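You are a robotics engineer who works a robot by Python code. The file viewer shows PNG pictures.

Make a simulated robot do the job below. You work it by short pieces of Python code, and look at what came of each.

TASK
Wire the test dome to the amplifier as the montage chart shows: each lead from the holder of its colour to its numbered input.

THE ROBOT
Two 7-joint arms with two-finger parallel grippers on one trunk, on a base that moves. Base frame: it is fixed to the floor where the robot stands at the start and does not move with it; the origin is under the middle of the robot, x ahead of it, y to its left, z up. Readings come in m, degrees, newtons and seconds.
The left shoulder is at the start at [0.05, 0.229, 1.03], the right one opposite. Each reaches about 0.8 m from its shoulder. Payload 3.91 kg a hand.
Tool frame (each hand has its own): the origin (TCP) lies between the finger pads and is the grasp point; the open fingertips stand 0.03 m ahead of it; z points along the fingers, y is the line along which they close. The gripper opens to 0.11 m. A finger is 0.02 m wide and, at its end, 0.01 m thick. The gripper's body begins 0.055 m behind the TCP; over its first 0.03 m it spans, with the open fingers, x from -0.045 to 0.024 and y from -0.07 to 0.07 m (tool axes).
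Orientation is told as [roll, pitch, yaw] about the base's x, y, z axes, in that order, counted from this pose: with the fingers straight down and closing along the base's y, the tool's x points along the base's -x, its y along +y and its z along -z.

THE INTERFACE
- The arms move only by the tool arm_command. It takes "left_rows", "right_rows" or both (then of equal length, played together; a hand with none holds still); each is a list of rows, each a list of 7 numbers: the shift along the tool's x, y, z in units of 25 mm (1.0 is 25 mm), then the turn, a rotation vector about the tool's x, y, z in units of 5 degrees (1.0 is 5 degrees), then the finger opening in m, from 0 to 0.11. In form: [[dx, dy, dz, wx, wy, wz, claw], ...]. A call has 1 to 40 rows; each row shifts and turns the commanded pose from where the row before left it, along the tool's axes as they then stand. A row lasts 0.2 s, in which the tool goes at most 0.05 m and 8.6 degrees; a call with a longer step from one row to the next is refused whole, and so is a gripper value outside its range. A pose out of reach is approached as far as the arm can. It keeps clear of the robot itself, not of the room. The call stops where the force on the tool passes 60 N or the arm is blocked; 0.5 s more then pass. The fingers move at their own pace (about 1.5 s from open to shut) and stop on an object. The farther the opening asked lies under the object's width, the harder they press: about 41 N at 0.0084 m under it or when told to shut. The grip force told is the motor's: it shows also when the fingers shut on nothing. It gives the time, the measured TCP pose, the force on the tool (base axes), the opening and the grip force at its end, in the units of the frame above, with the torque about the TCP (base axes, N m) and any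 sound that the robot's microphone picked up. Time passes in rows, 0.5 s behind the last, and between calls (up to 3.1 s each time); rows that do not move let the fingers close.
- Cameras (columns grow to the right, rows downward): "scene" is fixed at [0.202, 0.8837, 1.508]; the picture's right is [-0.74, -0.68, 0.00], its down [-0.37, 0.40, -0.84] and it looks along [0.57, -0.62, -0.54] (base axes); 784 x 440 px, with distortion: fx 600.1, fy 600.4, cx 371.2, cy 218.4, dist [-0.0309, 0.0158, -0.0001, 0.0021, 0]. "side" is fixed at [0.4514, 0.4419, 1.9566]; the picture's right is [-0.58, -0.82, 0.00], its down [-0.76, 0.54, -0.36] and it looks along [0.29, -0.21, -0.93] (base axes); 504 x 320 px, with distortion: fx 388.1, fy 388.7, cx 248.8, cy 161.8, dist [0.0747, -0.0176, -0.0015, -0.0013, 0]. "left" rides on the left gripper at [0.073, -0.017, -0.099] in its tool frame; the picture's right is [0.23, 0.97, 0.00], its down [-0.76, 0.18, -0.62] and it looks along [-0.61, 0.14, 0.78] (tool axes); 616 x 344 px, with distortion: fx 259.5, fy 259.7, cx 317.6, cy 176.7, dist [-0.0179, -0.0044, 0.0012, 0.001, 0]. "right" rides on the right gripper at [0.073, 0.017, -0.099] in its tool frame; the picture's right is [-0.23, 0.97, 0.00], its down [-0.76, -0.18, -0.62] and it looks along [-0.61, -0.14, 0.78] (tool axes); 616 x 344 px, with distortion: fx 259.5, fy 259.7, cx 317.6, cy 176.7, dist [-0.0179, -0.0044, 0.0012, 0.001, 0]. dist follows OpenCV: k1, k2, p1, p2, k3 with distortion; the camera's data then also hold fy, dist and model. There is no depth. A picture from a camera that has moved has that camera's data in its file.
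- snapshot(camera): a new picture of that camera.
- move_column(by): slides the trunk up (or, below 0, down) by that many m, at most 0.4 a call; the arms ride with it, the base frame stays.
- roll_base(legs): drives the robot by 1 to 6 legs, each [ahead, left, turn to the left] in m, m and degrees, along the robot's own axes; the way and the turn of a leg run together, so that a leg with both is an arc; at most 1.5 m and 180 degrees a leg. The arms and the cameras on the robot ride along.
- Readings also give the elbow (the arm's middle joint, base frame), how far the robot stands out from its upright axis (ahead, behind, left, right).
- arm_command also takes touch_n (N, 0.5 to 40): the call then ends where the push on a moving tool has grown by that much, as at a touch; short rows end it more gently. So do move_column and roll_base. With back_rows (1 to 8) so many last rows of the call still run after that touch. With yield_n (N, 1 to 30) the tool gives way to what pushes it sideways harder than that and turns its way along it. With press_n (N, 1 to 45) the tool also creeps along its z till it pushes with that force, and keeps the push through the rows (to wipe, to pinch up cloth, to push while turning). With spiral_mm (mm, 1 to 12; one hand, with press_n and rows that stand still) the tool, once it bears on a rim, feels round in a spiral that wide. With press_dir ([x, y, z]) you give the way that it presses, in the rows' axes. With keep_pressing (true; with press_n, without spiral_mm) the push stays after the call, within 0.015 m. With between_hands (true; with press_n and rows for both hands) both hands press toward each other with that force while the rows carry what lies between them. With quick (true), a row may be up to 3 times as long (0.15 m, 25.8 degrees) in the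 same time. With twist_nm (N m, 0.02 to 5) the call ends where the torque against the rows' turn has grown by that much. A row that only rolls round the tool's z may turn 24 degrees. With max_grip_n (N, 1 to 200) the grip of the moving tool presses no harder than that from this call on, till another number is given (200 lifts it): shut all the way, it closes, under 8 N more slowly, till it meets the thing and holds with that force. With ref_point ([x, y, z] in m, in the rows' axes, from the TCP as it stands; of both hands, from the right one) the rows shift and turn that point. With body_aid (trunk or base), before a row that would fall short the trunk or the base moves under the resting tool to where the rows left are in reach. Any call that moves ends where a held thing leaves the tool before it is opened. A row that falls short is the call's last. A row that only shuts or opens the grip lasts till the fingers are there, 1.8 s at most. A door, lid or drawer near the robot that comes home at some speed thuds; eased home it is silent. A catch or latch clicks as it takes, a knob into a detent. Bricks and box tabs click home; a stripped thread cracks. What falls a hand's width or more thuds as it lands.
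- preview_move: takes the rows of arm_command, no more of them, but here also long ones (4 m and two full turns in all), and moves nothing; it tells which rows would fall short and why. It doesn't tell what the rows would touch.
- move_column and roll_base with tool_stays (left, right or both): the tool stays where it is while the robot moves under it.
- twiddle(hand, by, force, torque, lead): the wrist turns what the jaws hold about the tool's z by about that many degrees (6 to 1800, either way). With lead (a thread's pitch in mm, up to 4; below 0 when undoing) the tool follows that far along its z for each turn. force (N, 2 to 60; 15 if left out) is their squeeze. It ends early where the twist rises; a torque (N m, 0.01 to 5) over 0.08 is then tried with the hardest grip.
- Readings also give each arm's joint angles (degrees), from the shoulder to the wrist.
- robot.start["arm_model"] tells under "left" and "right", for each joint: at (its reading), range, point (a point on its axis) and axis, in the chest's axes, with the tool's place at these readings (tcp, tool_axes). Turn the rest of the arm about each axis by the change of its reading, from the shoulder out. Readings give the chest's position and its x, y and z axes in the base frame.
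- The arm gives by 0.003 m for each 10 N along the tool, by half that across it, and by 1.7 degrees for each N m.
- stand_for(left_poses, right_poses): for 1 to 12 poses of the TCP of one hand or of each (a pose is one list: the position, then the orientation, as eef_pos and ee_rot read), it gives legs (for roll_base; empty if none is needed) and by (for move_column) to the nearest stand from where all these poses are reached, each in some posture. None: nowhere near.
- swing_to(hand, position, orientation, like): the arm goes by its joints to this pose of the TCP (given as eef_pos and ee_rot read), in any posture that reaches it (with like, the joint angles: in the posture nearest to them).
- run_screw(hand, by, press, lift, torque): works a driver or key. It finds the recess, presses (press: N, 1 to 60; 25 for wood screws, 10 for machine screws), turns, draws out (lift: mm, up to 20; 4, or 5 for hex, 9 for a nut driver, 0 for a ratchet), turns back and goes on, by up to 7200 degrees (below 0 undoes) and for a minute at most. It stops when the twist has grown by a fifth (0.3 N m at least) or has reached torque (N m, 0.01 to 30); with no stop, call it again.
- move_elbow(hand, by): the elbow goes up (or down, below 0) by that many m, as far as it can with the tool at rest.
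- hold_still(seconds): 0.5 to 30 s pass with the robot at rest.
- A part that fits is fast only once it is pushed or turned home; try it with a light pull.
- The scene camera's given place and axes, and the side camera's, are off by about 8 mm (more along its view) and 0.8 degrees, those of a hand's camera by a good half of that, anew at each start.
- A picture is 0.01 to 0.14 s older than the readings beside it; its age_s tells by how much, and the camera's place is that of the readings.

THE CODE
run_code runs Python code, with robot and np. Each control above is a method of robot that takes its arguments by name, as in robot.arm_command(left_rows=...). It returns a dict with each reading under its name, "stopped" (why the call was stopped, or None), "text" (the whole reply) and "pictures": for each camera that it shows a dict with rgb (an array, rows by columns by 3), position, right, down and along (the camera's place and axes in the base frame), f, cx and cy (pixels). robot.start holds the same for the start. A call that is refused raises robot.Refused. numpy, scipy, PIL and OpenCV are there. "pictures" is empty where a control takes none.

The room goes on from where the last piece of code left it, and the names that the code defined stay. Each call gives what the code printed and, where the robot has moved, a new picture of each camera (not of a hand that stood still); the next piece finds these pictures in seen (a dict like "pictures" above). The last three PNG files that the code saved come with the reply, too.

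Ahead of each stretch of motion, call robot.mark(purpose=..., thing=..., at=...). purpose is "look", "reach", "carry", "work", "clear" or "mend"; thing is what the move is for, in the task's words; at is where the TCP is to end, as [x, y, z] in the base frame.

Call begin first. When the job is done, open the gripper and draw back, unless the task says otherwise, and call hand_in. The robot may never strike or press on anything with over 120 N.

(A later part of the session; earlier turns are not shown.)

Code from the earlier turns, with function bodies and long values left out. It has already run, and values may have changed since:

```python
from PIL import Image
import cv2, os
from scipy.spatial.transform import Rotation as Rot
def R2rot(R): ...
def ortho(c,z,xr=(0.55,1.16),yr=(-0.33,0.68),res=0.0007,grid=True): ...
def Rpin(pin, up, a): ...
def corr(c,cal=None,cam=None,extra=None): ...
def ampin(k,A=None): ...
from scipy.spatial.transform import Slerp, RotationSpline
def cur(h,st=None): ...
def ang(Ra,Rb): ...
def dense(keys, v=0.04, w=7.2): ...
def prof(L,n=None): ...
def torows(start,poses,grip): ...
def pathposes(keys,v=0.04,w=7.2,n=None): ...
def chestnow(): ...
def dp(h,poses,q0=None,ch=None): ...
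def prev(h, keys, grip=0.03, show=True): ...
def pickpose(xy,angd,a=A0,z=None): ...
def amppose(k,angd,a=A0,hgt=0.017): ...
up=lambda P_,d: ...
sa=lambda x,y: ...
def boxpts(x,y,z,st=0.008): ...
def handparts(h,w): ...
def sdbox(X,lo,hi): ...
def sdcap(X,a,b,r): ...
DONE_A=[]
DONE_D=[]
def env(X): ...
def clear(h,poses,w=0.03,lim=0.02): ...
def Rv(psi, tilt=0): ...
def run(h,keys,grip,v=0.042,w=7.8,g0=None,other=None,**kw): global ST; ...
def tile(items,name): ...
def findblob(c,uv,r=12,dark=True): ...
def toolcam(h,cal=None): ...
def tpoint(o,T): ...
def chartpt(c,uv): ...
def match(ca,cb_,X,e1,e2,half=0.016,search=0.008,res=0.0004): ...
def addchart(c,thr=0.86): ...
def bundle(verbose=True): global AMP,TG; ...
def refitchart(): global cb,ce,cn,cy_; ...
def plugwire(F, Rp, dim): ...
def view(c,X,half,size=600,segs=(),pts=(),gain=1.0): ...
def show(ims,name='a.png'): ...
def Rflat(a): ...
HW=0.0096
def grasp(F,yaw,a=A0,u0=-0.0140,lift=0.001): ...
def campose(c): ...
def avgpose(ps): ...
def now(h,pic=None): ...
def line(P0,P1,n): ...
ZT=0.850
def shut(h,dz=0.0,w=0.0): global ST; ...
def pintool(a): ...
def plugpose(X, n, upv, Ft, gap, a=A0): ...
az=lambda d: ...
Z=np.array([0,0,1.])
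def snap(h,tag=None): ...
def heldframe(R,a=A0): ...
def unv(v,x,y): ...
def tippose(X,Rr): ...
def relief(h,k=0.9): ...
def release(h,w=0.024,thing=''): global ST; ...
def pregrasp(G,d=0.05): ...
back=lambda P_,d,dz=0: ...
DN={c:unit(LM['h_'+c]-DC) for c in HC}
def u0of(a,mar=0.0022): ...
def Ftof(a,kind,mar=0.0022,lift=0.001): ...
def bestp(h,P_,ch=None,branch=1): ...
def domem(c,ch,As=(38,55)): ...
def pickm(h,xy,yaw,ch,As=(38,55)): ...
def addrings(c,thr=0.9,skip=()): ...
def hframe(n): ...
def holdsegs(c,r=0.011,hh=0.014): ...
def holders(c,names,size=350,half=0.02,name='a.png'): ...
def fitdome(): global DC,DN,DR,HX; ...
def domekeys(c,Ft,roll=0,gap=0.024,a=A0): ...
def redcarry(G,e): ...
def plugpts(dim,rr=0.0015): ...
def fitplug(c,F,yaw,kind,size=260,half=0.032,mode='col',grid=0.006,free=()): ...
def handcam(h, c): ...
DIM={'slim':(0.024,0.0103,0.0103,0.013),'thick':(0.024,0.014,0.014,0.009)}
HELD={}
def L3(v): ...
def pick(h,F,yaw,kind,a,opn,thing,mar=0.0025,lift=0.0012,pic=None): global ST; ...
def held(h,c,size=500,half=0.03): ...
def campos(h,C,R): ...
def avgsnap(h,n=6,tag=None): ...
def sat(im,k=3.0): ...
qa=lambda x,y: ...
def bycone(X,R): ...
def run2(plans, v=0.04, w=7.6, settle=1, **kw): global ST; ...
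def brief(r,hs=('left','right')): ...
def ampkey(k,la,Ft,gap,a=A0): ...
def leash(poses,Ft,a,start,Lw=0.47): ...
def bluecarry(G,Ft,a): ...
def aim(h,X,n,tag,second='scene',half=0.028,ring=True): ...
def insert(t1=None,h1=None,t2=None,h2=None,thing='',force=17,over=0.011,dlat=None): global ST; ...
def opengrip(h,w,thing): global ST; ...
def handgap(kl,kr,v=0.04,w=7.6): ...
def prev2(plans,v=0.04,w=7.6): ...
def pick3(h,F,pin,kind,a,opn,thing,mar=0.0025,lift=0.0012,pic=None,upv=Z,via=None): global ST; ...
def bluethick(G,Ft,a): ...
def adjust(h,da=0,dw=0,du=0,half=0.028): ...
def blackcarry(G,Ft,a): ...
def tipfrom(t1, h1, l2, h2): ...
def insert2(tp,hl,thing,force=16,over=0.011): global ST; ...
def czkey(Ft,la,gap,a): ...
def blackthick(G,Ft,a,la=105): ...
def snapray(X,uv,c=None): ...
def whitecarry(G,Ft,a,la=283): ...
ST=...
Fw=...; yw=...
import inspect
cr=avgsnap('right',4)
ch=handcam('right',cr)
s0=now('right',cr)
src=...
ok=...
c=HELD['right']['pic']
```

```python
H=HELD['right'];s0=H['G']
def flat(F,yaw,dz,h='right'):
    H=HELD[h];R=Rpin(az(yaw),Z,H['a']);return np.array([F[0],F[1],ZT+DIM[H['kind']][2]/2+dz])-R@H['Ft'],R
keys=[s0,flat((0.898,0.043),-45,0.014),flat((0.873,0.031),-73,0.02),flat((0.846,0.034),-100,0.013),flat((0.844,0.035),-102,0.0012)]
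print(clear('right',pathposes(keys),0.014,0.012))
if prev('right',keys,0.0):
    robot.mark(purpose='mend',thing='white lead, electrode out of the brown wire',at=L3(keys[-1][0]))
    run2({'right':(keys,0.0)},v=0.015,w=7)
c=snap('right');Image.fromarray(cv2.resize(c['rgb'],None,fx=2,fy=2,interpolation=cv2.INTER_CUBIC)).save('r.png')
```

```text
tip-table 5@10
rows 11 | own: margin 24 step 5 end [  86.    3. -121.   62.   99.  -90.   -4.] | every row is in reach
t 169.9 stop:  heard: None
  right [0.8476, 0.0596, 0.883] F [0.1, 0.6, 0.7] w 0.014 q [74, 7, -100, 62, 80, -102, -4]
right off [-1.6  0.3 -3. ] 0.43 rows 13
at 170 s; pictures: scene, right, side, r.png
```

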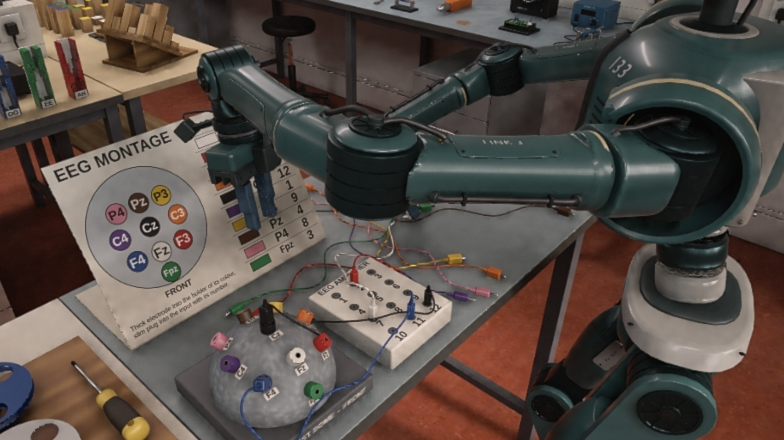

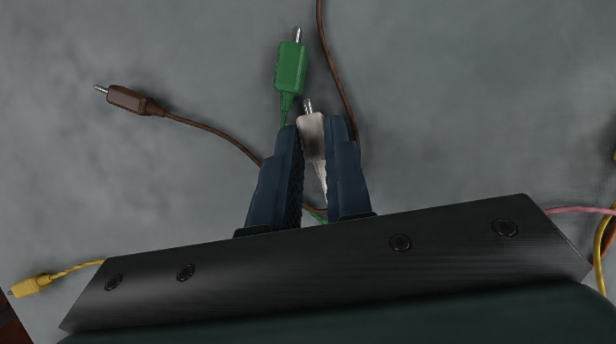

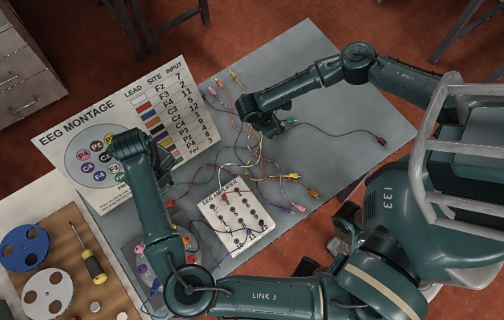

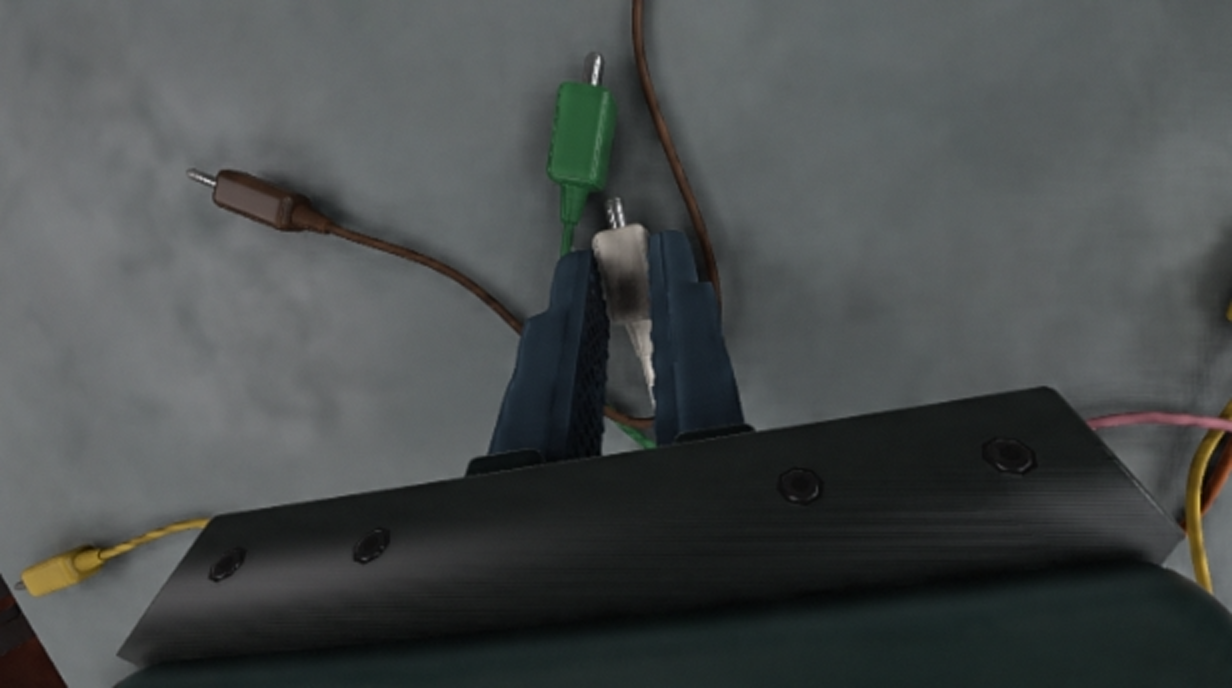

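```python
ch=handcam('right',avgsnap('right',4))
Fb,yb,vw=fitplug(ch,(0.95,-0.033),-45,'slim')
show([vw])
Ft=Ftof(38,'slim')
G=grasp(Fb,yb,38,u0of(38,0.0025),0.0012)
print(bestp('right',G,None,-1))
for la in (270,285,300,315,330):
    P=ampkey(4,la,Ft,0.024,38);P0=ampkey(4,la,Ft,0.0,38)
    m,q=bestp('right',P,None,-1);print(la,P[0].round(3),round(m),None if q is None else q.round(),'|',clear('right',[P,P0],0.022,0.015))
print(DONE_A,DONE_D,[ (k,ampin(k).round(3)) for k in range(1,13)])
```

```text
fit [ 0.9475 -0.0283  0.8551] yaw -44.2 moved [-2.5  4.7  0. ] 
(np.float64(21.661598432565597), array([  80.7565,   12.6866, -122.2628,   78.7378,   49.5926,  -93.3384,  -38.8749]))
270 [0.701 0.347 0.95 ] 21 [ 66.  -2. -87.  83.  58. -53.  14.] | tip-amp 2@1 fing-aplug 7@1 tip-aplug 11@1
285 [0.707 0.347 0.95 ] 21 [ 72.  -2. -92.  76.  81. -47. -12.] | fing-aplug 0@1 tip-amp 2@1 tip-aplug 11@1
300 [0.712 0.35  0.95 ] 18 [ 73.  -5. -91.  66.  98. -53. -41.] | tip-amp 2@1 fing-aplug 5@1 tip-aplug 13@1
315 [0.717 0.353 0.95 ] 11 [ 73. -12. -88.  51. 108. -64. -65.] | tip-amp 2@1 fing-aplug 9@1
330 [0.72  0.358 0.95 ] -1 None | tip-amp 2@1 fing-aplug 4@1
[2, 11, 12, 7] ['blue', 'black'] [(1, array([0.741, 0.369, 0.895])), (2, array([0.742, 0.327, 0.895])), (3, array([0.742, 0.285, 0.895])), (4, array([0.701, 0.369, 0.895])), (5, array([0.702, 0.327, 0.895])), (6, array([0.702, 0.284, 0.895])), (7, array([0.661, 0.368, 0.895])), (8, array([0.662, 0.326, 0.895])), (9, array([0.662, 0.284, 0.895])), (10, array([0.621, 0.368, 0.895])), (11, array([0.622, 0.326, 0.895])), (12, array([0.622, 0.284, 0.895]))]
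at 170 s; pictures: a.png
```

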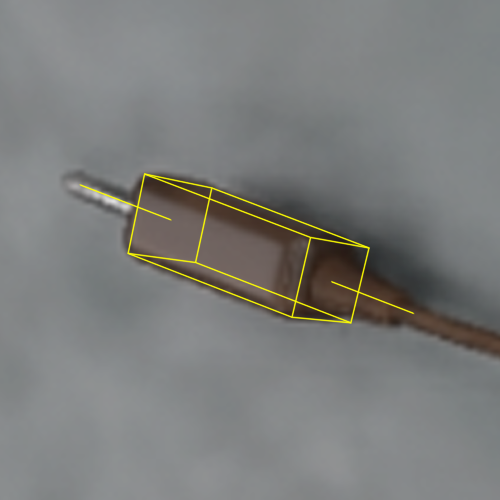

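```python
robot.mark(purpose='clear',thing='white lead, electrode',at=L3(up(cur('right'),0.035)[0]))
ST=robot.arm_command(right_rows=[[0,0,0,0,0,0,0.022]]);brief(ST,['right'])
s0=now('right',snap('right'));PG=pregrasp(G,0.04)
keys=[s0,up(s0,0.03),(0.5*(s0[0]+PG[0])+[0,0,0.03],Slerp([0,1],Rot.from_matrix([s0[1],PG[1]]))(0.5).as_matrix()),PG]
print(clear('right',pathposes(keys),0.022,0.012))
if prev('right',keys,0.022):
    robot.mark(purpose='reach',thing='brown lead, slim plug',at=L3(PG[0]))
    run2({'right':(keys,0.022)},v=0.03)
cr=avgsnap('right',3);ch=handcam('right',cr)
Fb,yb,vw=fitplug(ch,Fb,yb,'slim');show([vw])
Image.fromarray(ortho(ch,ZT+0.004,xr=(0.76,1.02),yr=(-0.14,0.16),res=0.0004,grid=0.02)).save('o.png')
```

```text
t 170.9 stop:  heard: None
  right [0.8474, 0.0598, 0.8829] F [-1.3, 0.5, 0.4] w 0.0219 q [74, 7, -100, 62, 80, -102, -4]

rows 12 | own: margin 19 step 7 end [  90.   10. -128.   85.   59.  -93.  -35.] | every row is in reach
t 173.6 stop:  heard: None
  right [0.9154, 0.0024, 0.9172] F [0.4, -0.2, -0.5] w 0.0219 q [87, 12, -124, 84, 55, -95, -36]
right off [ 0.9 -1.4 -0. ] 0.22 rows 13
fit [ 0.9493 -0.0289  0.8551] yaw -43.7 moved [ 1.8 -0.6  0. ]
at 174 s; pictures: scene, right, side, a.png, o.png
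```

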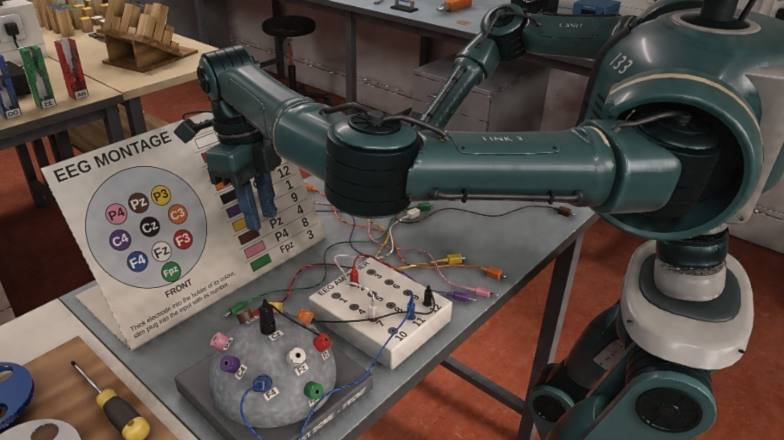

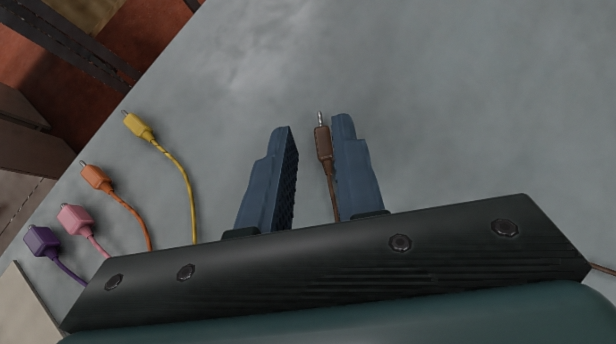

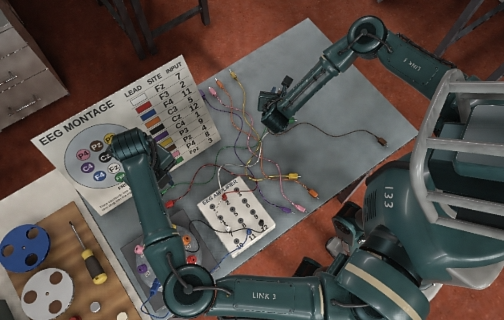

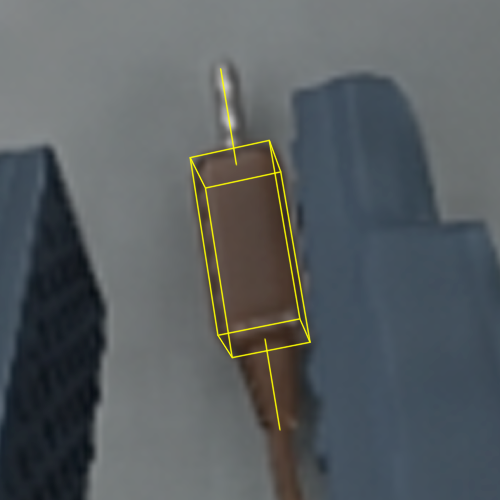

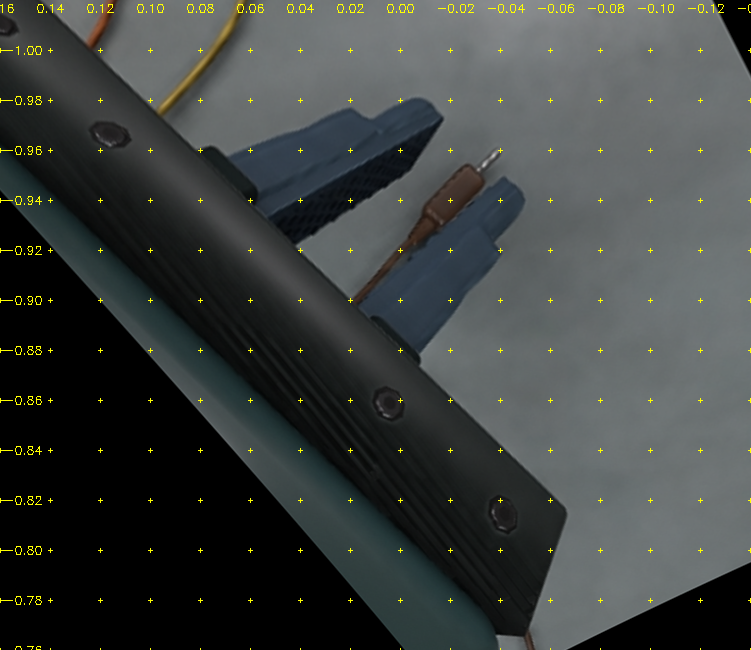

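```python
ok=pick('right',Fb,yb,'slim',38,0.022,'brown lead, slim plug',pic=cr);print(ok)
H=HELD['right']
# where can the right hand wait with it while the left takes the white electrode?
Gw=grasp(np.array([0.844,0.035,0.857]),-102,48,u0of(48,0.0025),0.0012)
for a in (48,55,62):
    Gw=grasp(np.array([0.844,0.035,0.857]),-102,a,u0of(a,0.0025),0.0012);m,q=bestp('left',Gw,None,1);print('left pick',a,round(m),None if q is None else q.round(),clear('left',[Gw],0.024,0.02))
    for roll in (-30,0,30):
        P=domekeys('white',Ftof(a,'thick'),roll,0.022,a);m,q=bestp('left',P,None,1);print('   Fz',roll,P[0].round(3),round(m),None if q is None else q.round(),clear('left',[P,domekeys('white',Ftof(a,'thick'),roll,0.0,a)],0.026,0.012))
print({c:(HX[c].round(3),DN[c].round(2)) for c in HX})
```

```text
clear: tip-table 1@5
t 175.6 stop:  heard: None
  right [0.9246, -0.0068, 0.8775] F [-0.2, 0.3, -0.4] w 0.011 q [82, 11, -126, 79, 51, -90, -37]
Ft [ 1.9 -0.8 40.1] planned [ 2.3  0.  38.9] a 37.8
True
left pick 48 24 [ 66.   1. -89.  48. -65.  65. -85.] tip-table 1@0 fing-table 20@0
   Fz -30 [0.618 0.531 1.019] 19 [ 116.   72. -128.  117. -105.   91.    5.] tip-hold 8@1
   Fz 0 [0.62  0.542 1.021] 24 [ 110.   74. -119.  102.  -85.   91.    9.] tip-hold 8@1
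   Fz 30 [0.618 0.554 1.019] 25 [ 102.   77. -112.   88.  -66.   90.   14.] tip-hold 8@1
left pick 55 24 [ 67.   1. -88.  52. -75.  65. -77.] tip-table 1@0
   Fz -30 [0.62  0.53  1.018] 16 [ 107.   68. -120.  114. -105.   99.    6.] tip-hold 7@1
   Fz 0 [0.623 0.542 1.02 ] 18 [ 116.   67. -129.   97.  -79.   92.    8.] tip-hold 7@1
   Fz 30 [0.62  0.554 1.018] 21 [ 110.   71. -126.   82.  -59.   93.   10.] tip-hold 7@1
left pick 62 22 [ 67.  -1. -87.  54. -84.  67. -70.] tip-table 1@0
   Fz -30 [0.622 0.53  1.016] 15 [ 112.   61. -128.  110. -100.  100.    8.] tip-hold 7@1
   Fz 0 [0.625 0.542 1.018] 16 [ 109.   63. -123.   92.  -79.   99.    7.] tip-hold 7@1
   Fz 30 [0.622 0.555 1.016] 15 [ 103.   66. -120.   75.  -58.  100.    8.] tip-hold 7@1
{'white': (array([0.632, 0.542, 0.966]), array([-0.59,  0.01,  0.81])), 'red': (array([0.638, 0.488, 0.952]), array([-0.54, -0.52,  0.67])), 'blue': (array([0.64 , 0.596, 0.952]), array([-0.52,  0.54,  0.67])), 'green': (array([0.599, 0.543, 0.925]), array([-0.92,  0.02,  0.4 ])), 'purple': (array([0.694, 0.609, 0.959]), array([0.02, 0.67, 0.74])), 'pink': (array([0.745, 0.591, 0.955]), array([0.52, 0.49, 0.7 ])), 'black': (array([0.693, 0.541, 0.986]), array([0., 0., 1.])), 'orange': (array([0.691, 0.472, 0.959]), array([-0.02, -0.67,  0.74])), 'yellow': (array([0.743, 0.488, 0.955]), array([ 0.49, -0.52,  0.7 ])), 'brown': (array([0.75 , 0.539, 0.968]), array([ 0.56, -0.01,  0.83]))}
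at 176 s; pictures: scene, right, side
```

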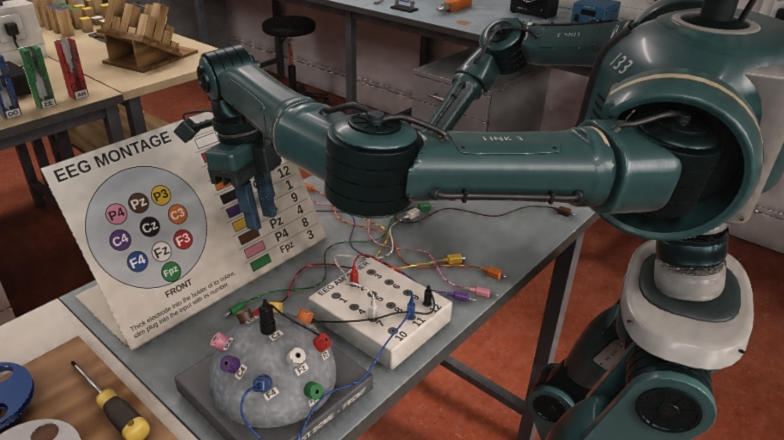

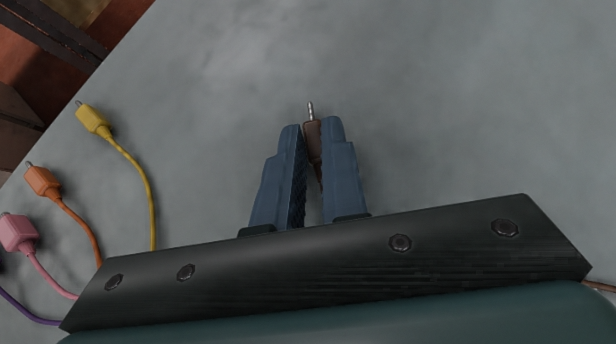

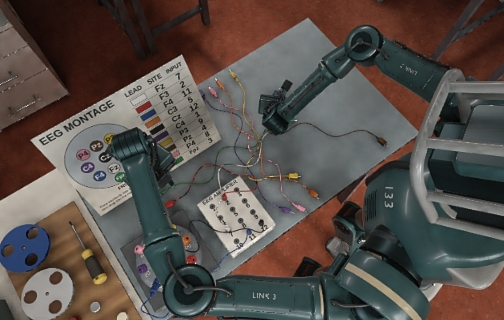

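```python
H=HELD['right'];r0=H['G'];Ftr=H['Ft'];ar=H['a']
P4=ampkey(4,275,Ftr,0.024,ar)
sl=Slerp([0,1],Rot.from_matrix([r0[1],P4[1]]));S=lambda t:sl(t).as_matrix()
kr=[r0,(np.array([0.915,0.003,0.93]),r0[1]),(np.array([0.89,0.01,1.02]),S(.15)),(np.array([0.86,-0.05,1.11]),S(.45)),(np.array([0.82,-0.15,1.13]),S(.8))]
l0=now('left',snap('left'));aL=48
Gw=grasp(np.array([0.844,0.035,0.857]),-102,aL,u0of(aL,0.0025),0.0012);PGw=pregrasp(Gw,0.05)
sl2=Slerp([0,1],Rot.from_matrix([l0[1],PGw[1]]))
kl=[l0,(np.array([0.80,0.33,1.07]),sl2(.4).as_matrix()),(np.array([0.82,0.19,1.03]),sl2(.8).as_matrix()),PGw]
n=max(len(pathposes(kl)),len(pathposes(kr)));pl=pathposes(kl,n=n);pr=pathposes(kr,n=n)
print(n,clear('left',pl,0.026,0.03),'|',clear('right',pr,0.011,0.02))
prev('left',kl);prev('right',kr,0.0);prev2({'left':kl,'right':kr})
```

```text
20  | tip-table 15@0
rows 20 | own: margin 24 step 8 end [ 69.   6. -85.  56. -67.  68. -79.] | left hand would fall short: row 17, 18, 19, 20 (row 17: the arm would meet the other arm; short by 0.038 m and 6.0 degrees; the last pose is in reach with the trunk moved by 0.05 m; with body_aid the robot looks for a place from which the rows are in reach)
rows 15 | own: margin 21 step 7 end [ 120.   79. -108.  117.  112.  -80.  -50.] | every row is in reach
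every row is in reach
at 176 s; pictures: scene, side
```

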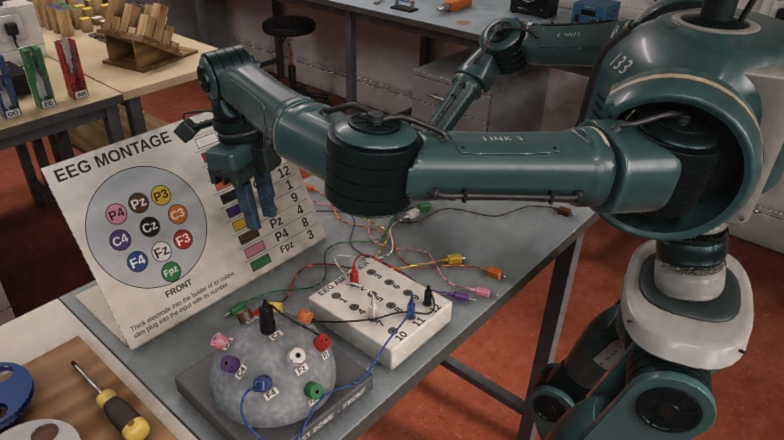

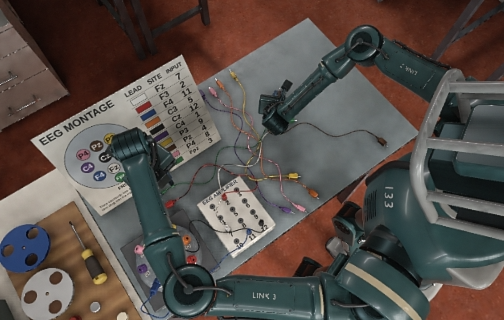

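```python
robot.mark(purpose='carry',thing='brown lead, slim plug',at=L3(kr[-1][0]))
run2({'right':(kr,0.0)},v=0.03)
cs=corr(avgsnap('side',6));Image.fromarray(ortho(cs,ZT+0.003,xr=(0.55,1.16),yr=(-0.25,0.45),res=0.0006)).save('o.png')
cr=avgsnap('right',3);Image.fromarray(cv2.resize(cr['rgb'],None,fx=2,fy=2,interpolation=cv2.INTER_CUBIC)).save('r.png')
```

```text
t 179.2 stop:  heard: None
  right [0.8183, -0.1509, 1.128] F [-1.1, -0.7, 0.0] w 0.0107 q [97, 80, -85, 118, 108, -81, -48]
right off [-1.7 -0.9 -2. ] 0.65 rows 17
at 179 s; pictures: scene, right, side, o.png, r.png
```

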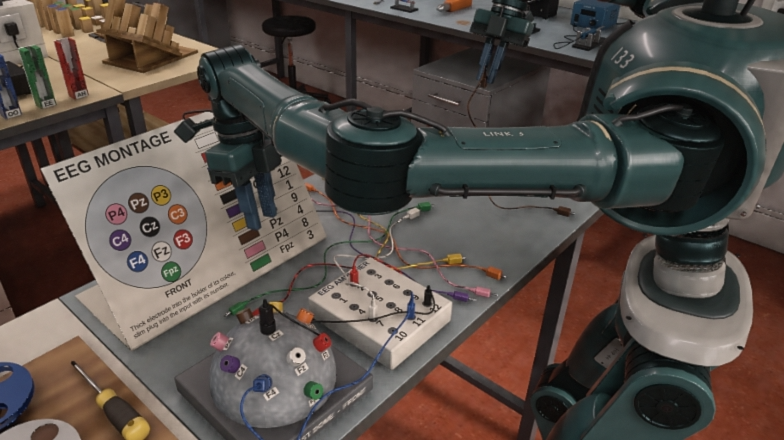

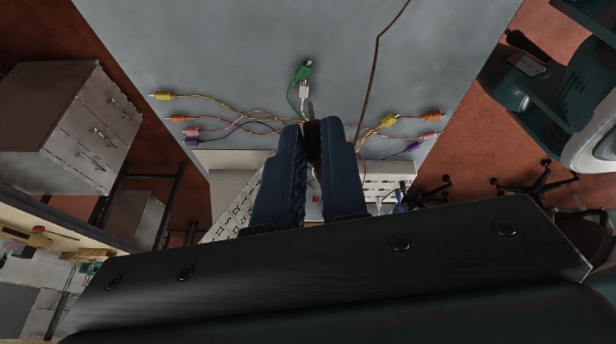

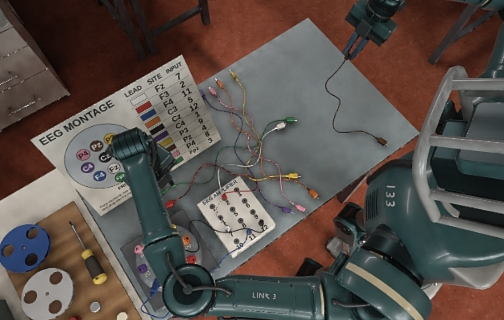

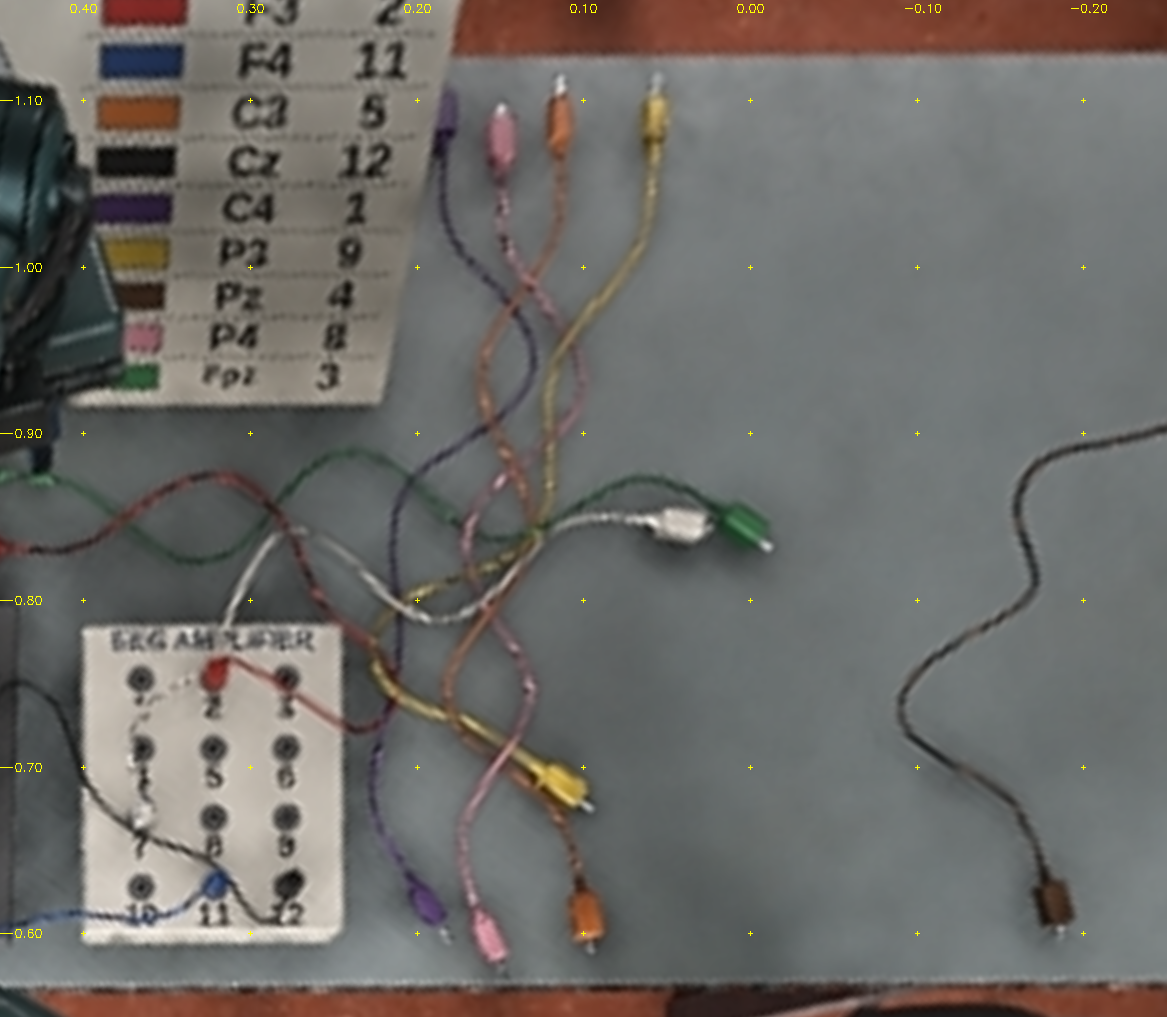

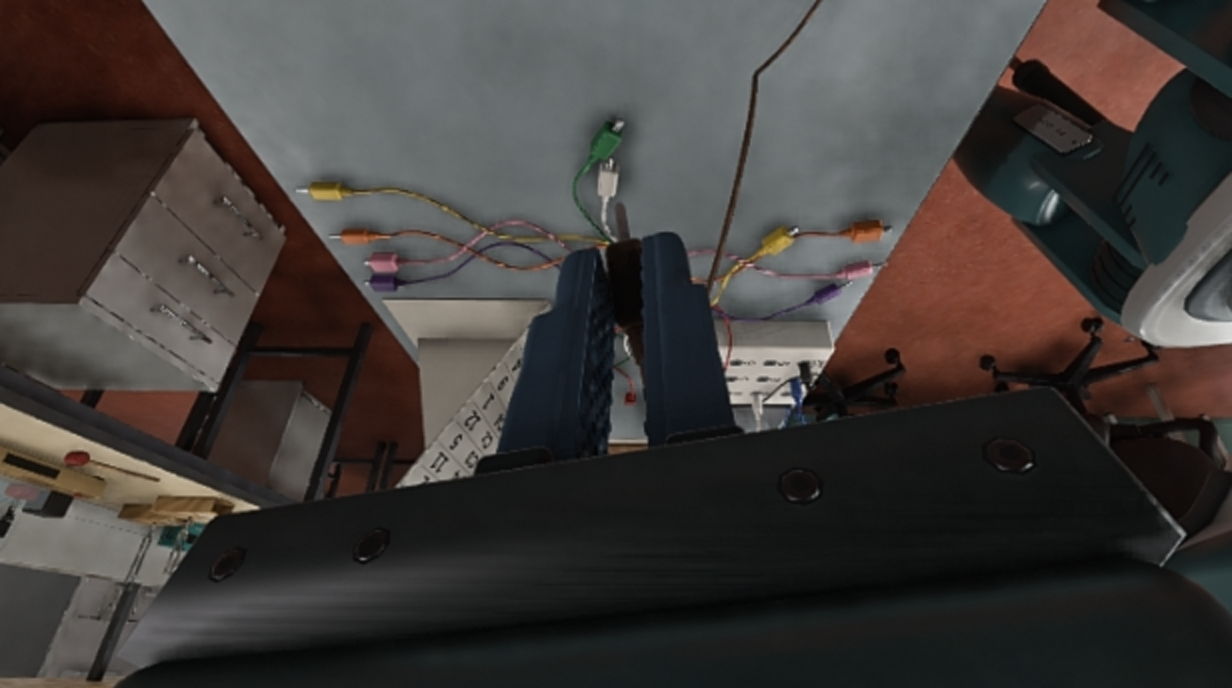

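```python
Fw,yw,vw=fitplug(cs,(0.845,0.031),-96,'thick',mode='lum')
Gw=grasp(Fw,yw,aL,u0of(aL,0.0025),0.0012);PGw=pregrasp(Gw,0.05)
l0=now('left',snap('left'));sl2=Slerp([0,1],Rot.from_matrix([l0[1],PGw[1]]))
K1=(np.array([0.80,0.27,1.03]),sl2(.6).as_matrix())
kl=[l0,(np.array([0.80,0.37,1.065]),sl2(.27).as_matrix()),K1]
print(clear('left',pathposes(kl),0.026,0.03),clear('left',pathposes([K1,PGw]),0.026,0.03))
if prev('left',kl+[PGw]):
    robot.mark(purpose='reach',thing='white lead, thick electrode',at=L3(PGw[0]))
    run2({'left':(kl,0.025)},settle=0)
cl=avgsnap('left',5);ch=handcam('left',cl)
Image.fromarray(ortho(ch,ZT+0.004,xr=(0.58,1.12),yr=(-0.05,0.5),res=0.0005,grid=0.05)).save('o.png')
Image.fromarray(cv2.resize(cl['rgb'],None,fx=2.4,fy=2.4,interpolation=cv2.INTER_CUBIC)).save('r.png')
```

```text
fit [0.843  0.0308 0.857 ] yaw -97.4 moved [-2.  -0.2  0. ] 
 
rows 19 | own: margin 25 step 9 end [ 68.   8. -85.  61. -69.  63. -73.] | every row is in reach
t 182.0 stop:  heard: None
  left [0.8001, 0.2699, 1.0319] F [-0.2, 0.0, 0.1] w 0.0248 q [81, 41, -83, 93, -77, 73, -16]
left off [ 0.1 -0.1  1.9] 0.24 rows 12
at 182 s; pictures: scene, left, side, o.png, r.png
```

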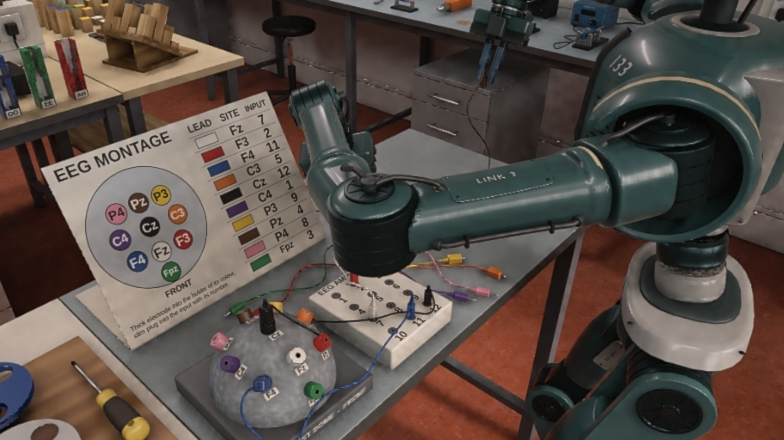

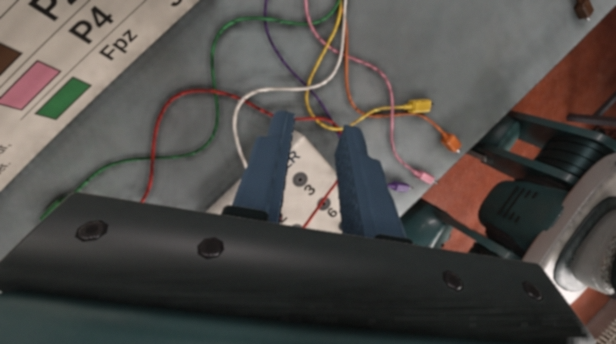

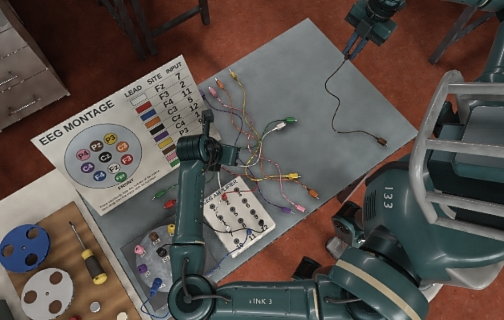

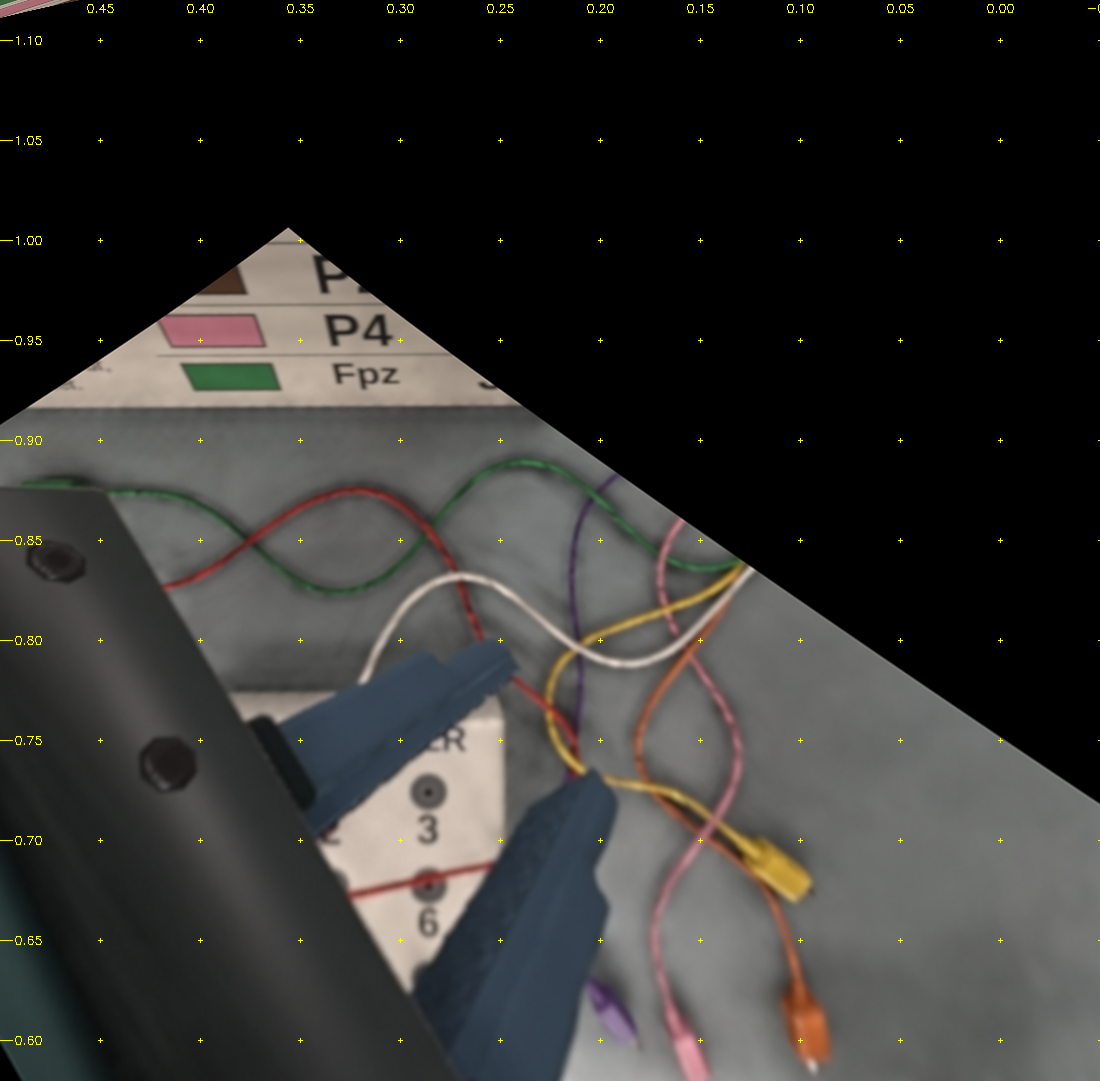

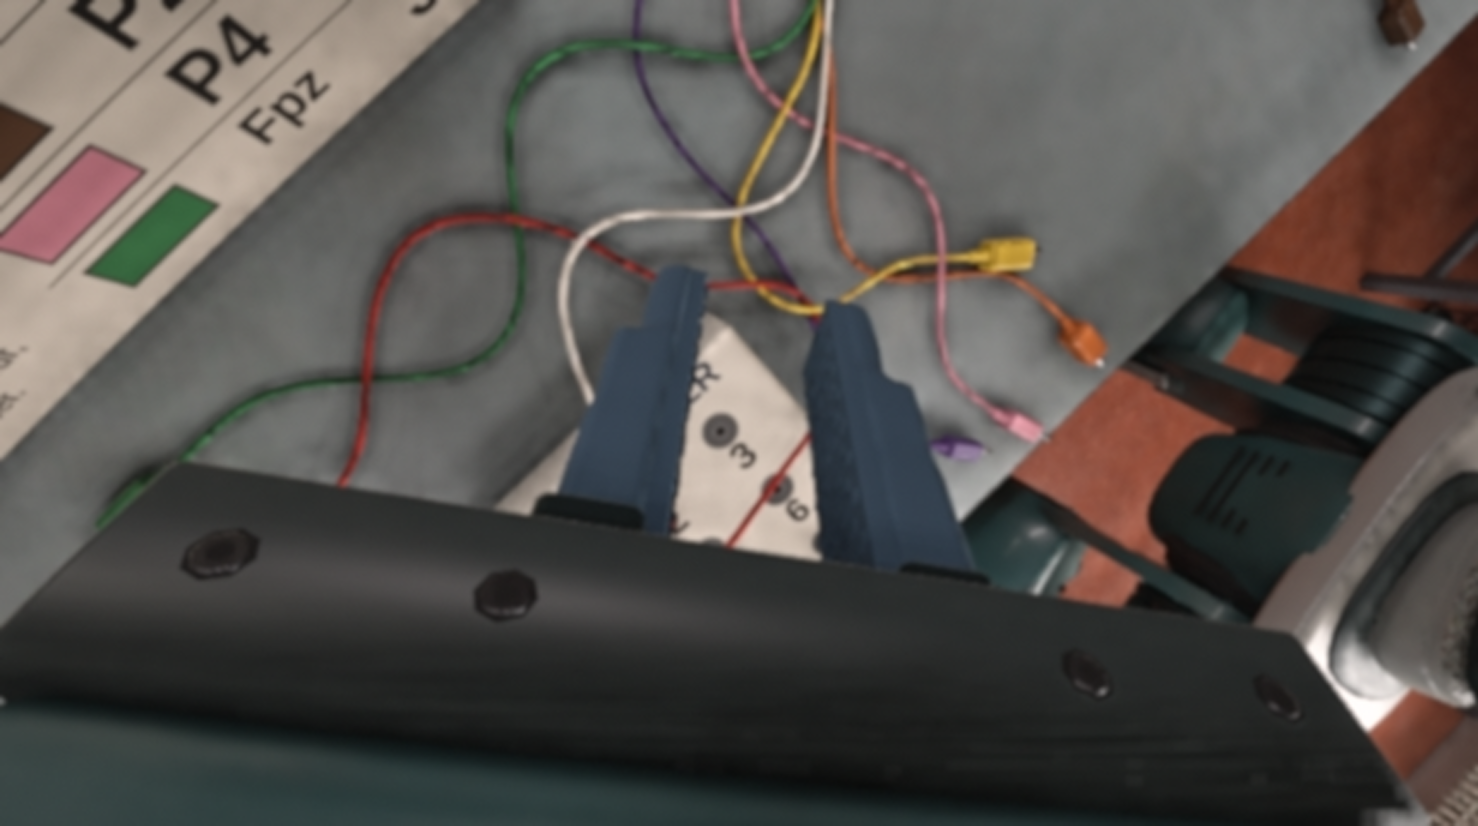

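```python
l0=now('left',cl);kl=[l0,(np.array([0.825,0.165,0.99]),sl2(.88).as_matrix()),PGw]
if prev('left',kl): run2({'left':(kl,0.025)})
cl=avgsnap('left',4);ch=handcam('left',cl)
Fw,yw,vw=fitplug(ch,Fw,yw,'thick',mode='lum');show([vw,view(ch,Fw,0.07,500,gain=1.2)])
```

```text
rows 10 | own: margin 31 step 7 end [ 66.   8. -79.  62. -75.  67. -71.] | every row is in reach
t 184.6 stop:  heard: None
  left [0.8499, 0.079, 0.9289] F [0.2, -0.6, 0.1] w 0.0248 q [66, 8, -80, 61, -73, 66, -71]
left off [ 0.8  1.4 -1. ] 0.38 rows 11
fit [0.8427 0.0309 0.857 ] yaw -98.0 moved [-0.3  0.1  0. ]
at 185 s; pictures: scene, left, side, a.png
```

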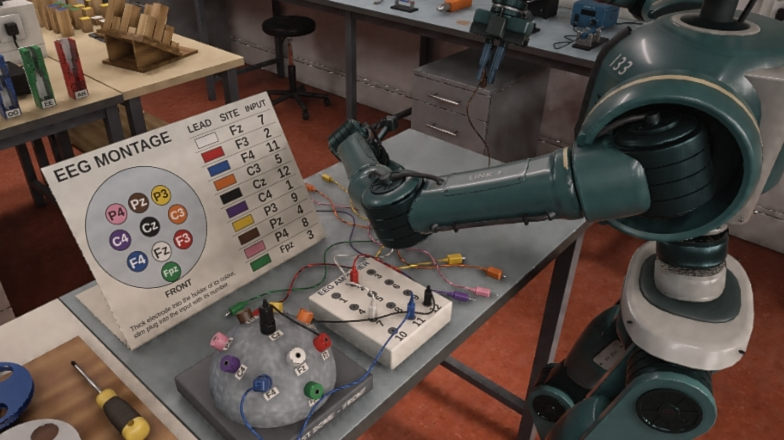

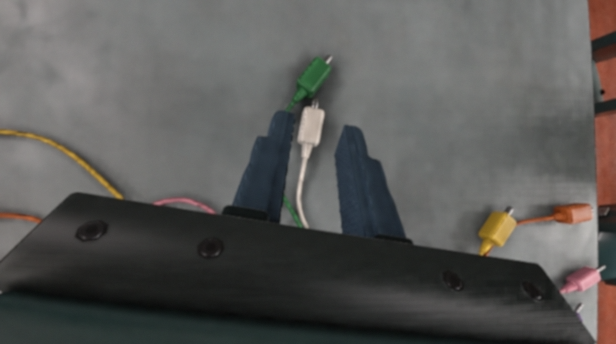

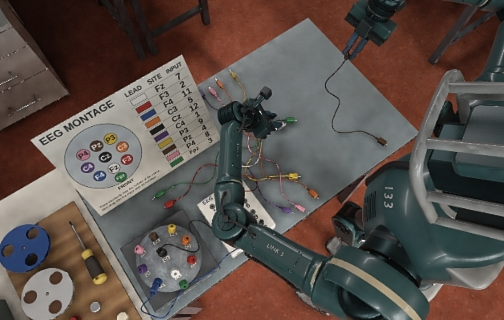

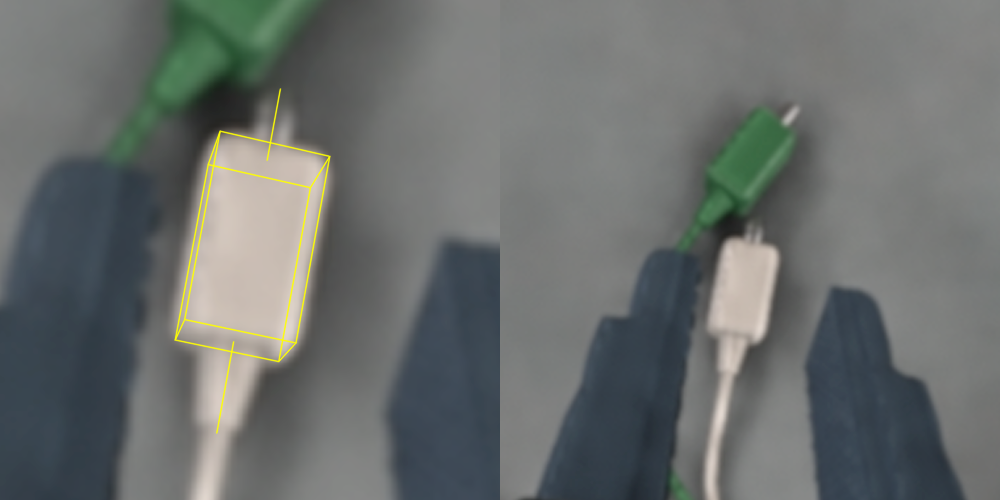

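```python
ok=pick('left',Fw,yw,'thick',48,0.022,'white lead, thick electrode',lift=0.0035,pic=cl);print(ok)
H=HELD['left'];l0=H['G']
P=domekeys('white',H['Ft'],0,0.022,H['a']);print(P[0],R2rot(P[1]),R2rot(l0[1]))
print('tool x/z at goal',P[1][:,0].round(2),P[1][:,2].round(2))
```

```text
clear: tip-table 3@6
t 187.0 stop:  heard: None
  left [0.8466, 0.0581, 0.8808] F [0.4, -1.0, 0.3] w 0.0137 q [62, 3, -81, 54, -74, 63, -76]
Ft [ 4.5 -0.3 36.4] planned [ 5.2  0.  38.6] a 47.6
True
[0.6221 0.5422 1.0203] [  0.     -11.2465 178.7167] [ 0.1255 42.4188 82.3415]
tool x/z at goal [ 0.98 -0.02 -0.2 ] [-0.19  0.   -0.98]
at 187 s; pictures: scene, left, side
```

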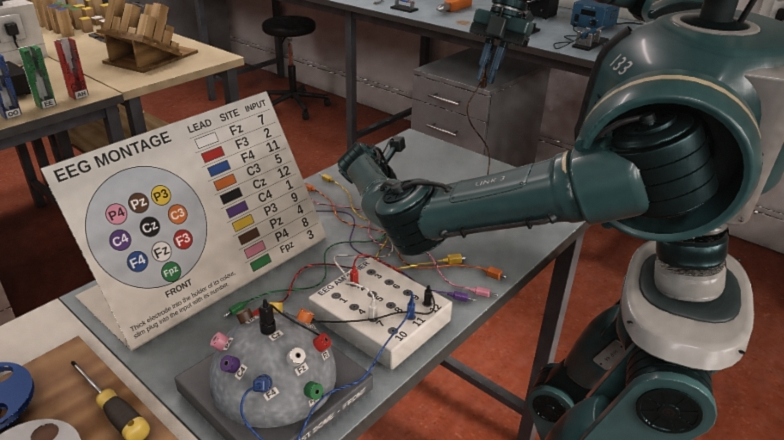

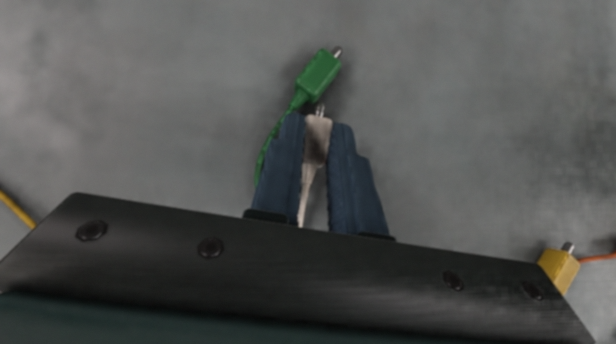

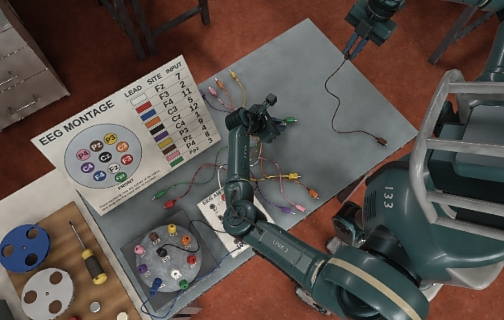

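```python
def showq(h,keys):
    for k in keys:
        m,q=bestp(h,k,None,1 if h=='left' else -1);print(k[0].round(3),round(m),None if q is None else q.round())
A7=ampin(7)+[0,0,0.036]
kl=[l0,(np.array([0.845,0.075,0.96]),l0[1]),(np.array([0.81,0.14,1.15]),Rv(280,42)),(np.array([0.72,0.30,1.32]),Rv(320,45)),(np.array([0.60,0.46,1.28]),Rv(350,38)),(np.array([0.57,0.525,1.13]),Rv(0,12)),(P[0]+0.03*DN['white'],P[1]),P]
print([round(np.linalg.norm(k[0]-A7),3) for k in kl]);showq('left',kl)
print(clear('left',pathposes(kl),0.014,0.03));prev('left',kl,0.0)
```

```text
[np.float64(0.364), np.float64(0.347), np.float64(0.35), np.float64(0.4), np.float64(0.366), np.float64(0.269), np.float64(0.216), np.float64(0.199)]
[0.846 0.059 0.881] 27 [ 66.   4. -89.  55. -67.  60. -78.]
[0.845 0.075 0.96 ] 33 [ 74.  10. -89.  66. -64.  62. -70.]
[0.81 0.14 1.15] 49 [ 92.  30. -82.  95. -65.  63. -35.]
[0.72 0.3  1.32] 31 [100.  58. -56. 113. -71.  81.   8.]
[0.6  0.46 1.28] 13 [ 37.  79.  16. 124. -76. 102.  15.]
[0.57  0.525 1.13 ] -1 None
[0.604 0.543 1.044] 17 [ 124.   76. -130.  105.  -83.   93.    8.]
[0.622 0.542 1.02 ] 24 [ 111.   74. -119.  102.  -85.   91.    9.]
tip-table 21@0 tip-hold 23@29
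rows 30 | own: margin 15 step 14 end [ 94.  76. -99. 102. -88.  96.   9.] | every row is in reach
at 187 s; pictures: scene, side
```

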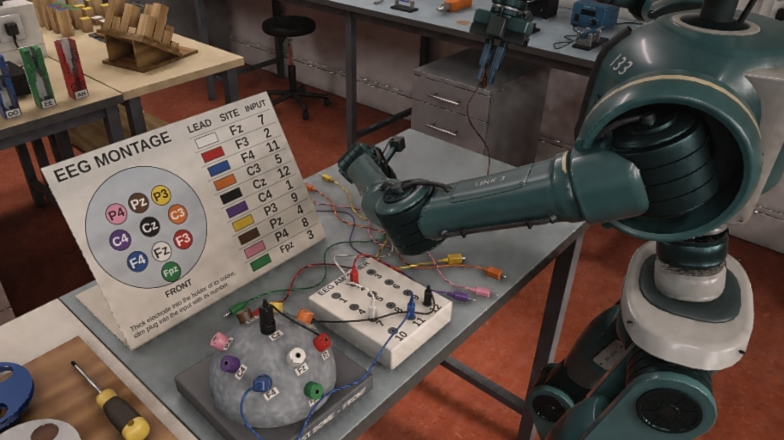

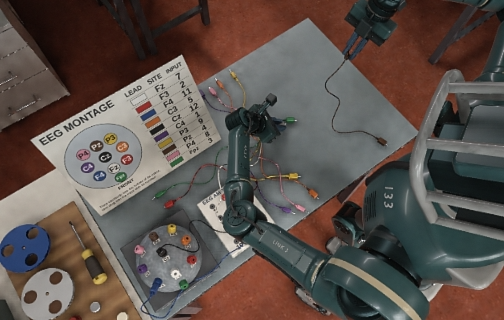

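```python
kl[5]=(np.array([0.585,0.53,1.13]),Rv(0,12))
if prev('left',kl,0.0):
    robot.mark(purpose='carry',thing='white lead, thick electrode to Fz',at=L3(P[0]))
    run2({'left':(kl,0.0)})
```

```text
rows 30 | own: margin 20 step 14 end [-39. 123.  15. 102. -67.  70.   3.] | every row is in reach
t 194.1 stop:  heard: None
  left [0.6217, 0.5434, 1.0228] F [0.4, 1.3, -0.6] w 0.0138 q [83, 75, -85, 101, -90, 99, 8]
left off [-0.4  1.2  2.5] 0.13 rows 30
at 194 s; pictures: scene, left, side
```

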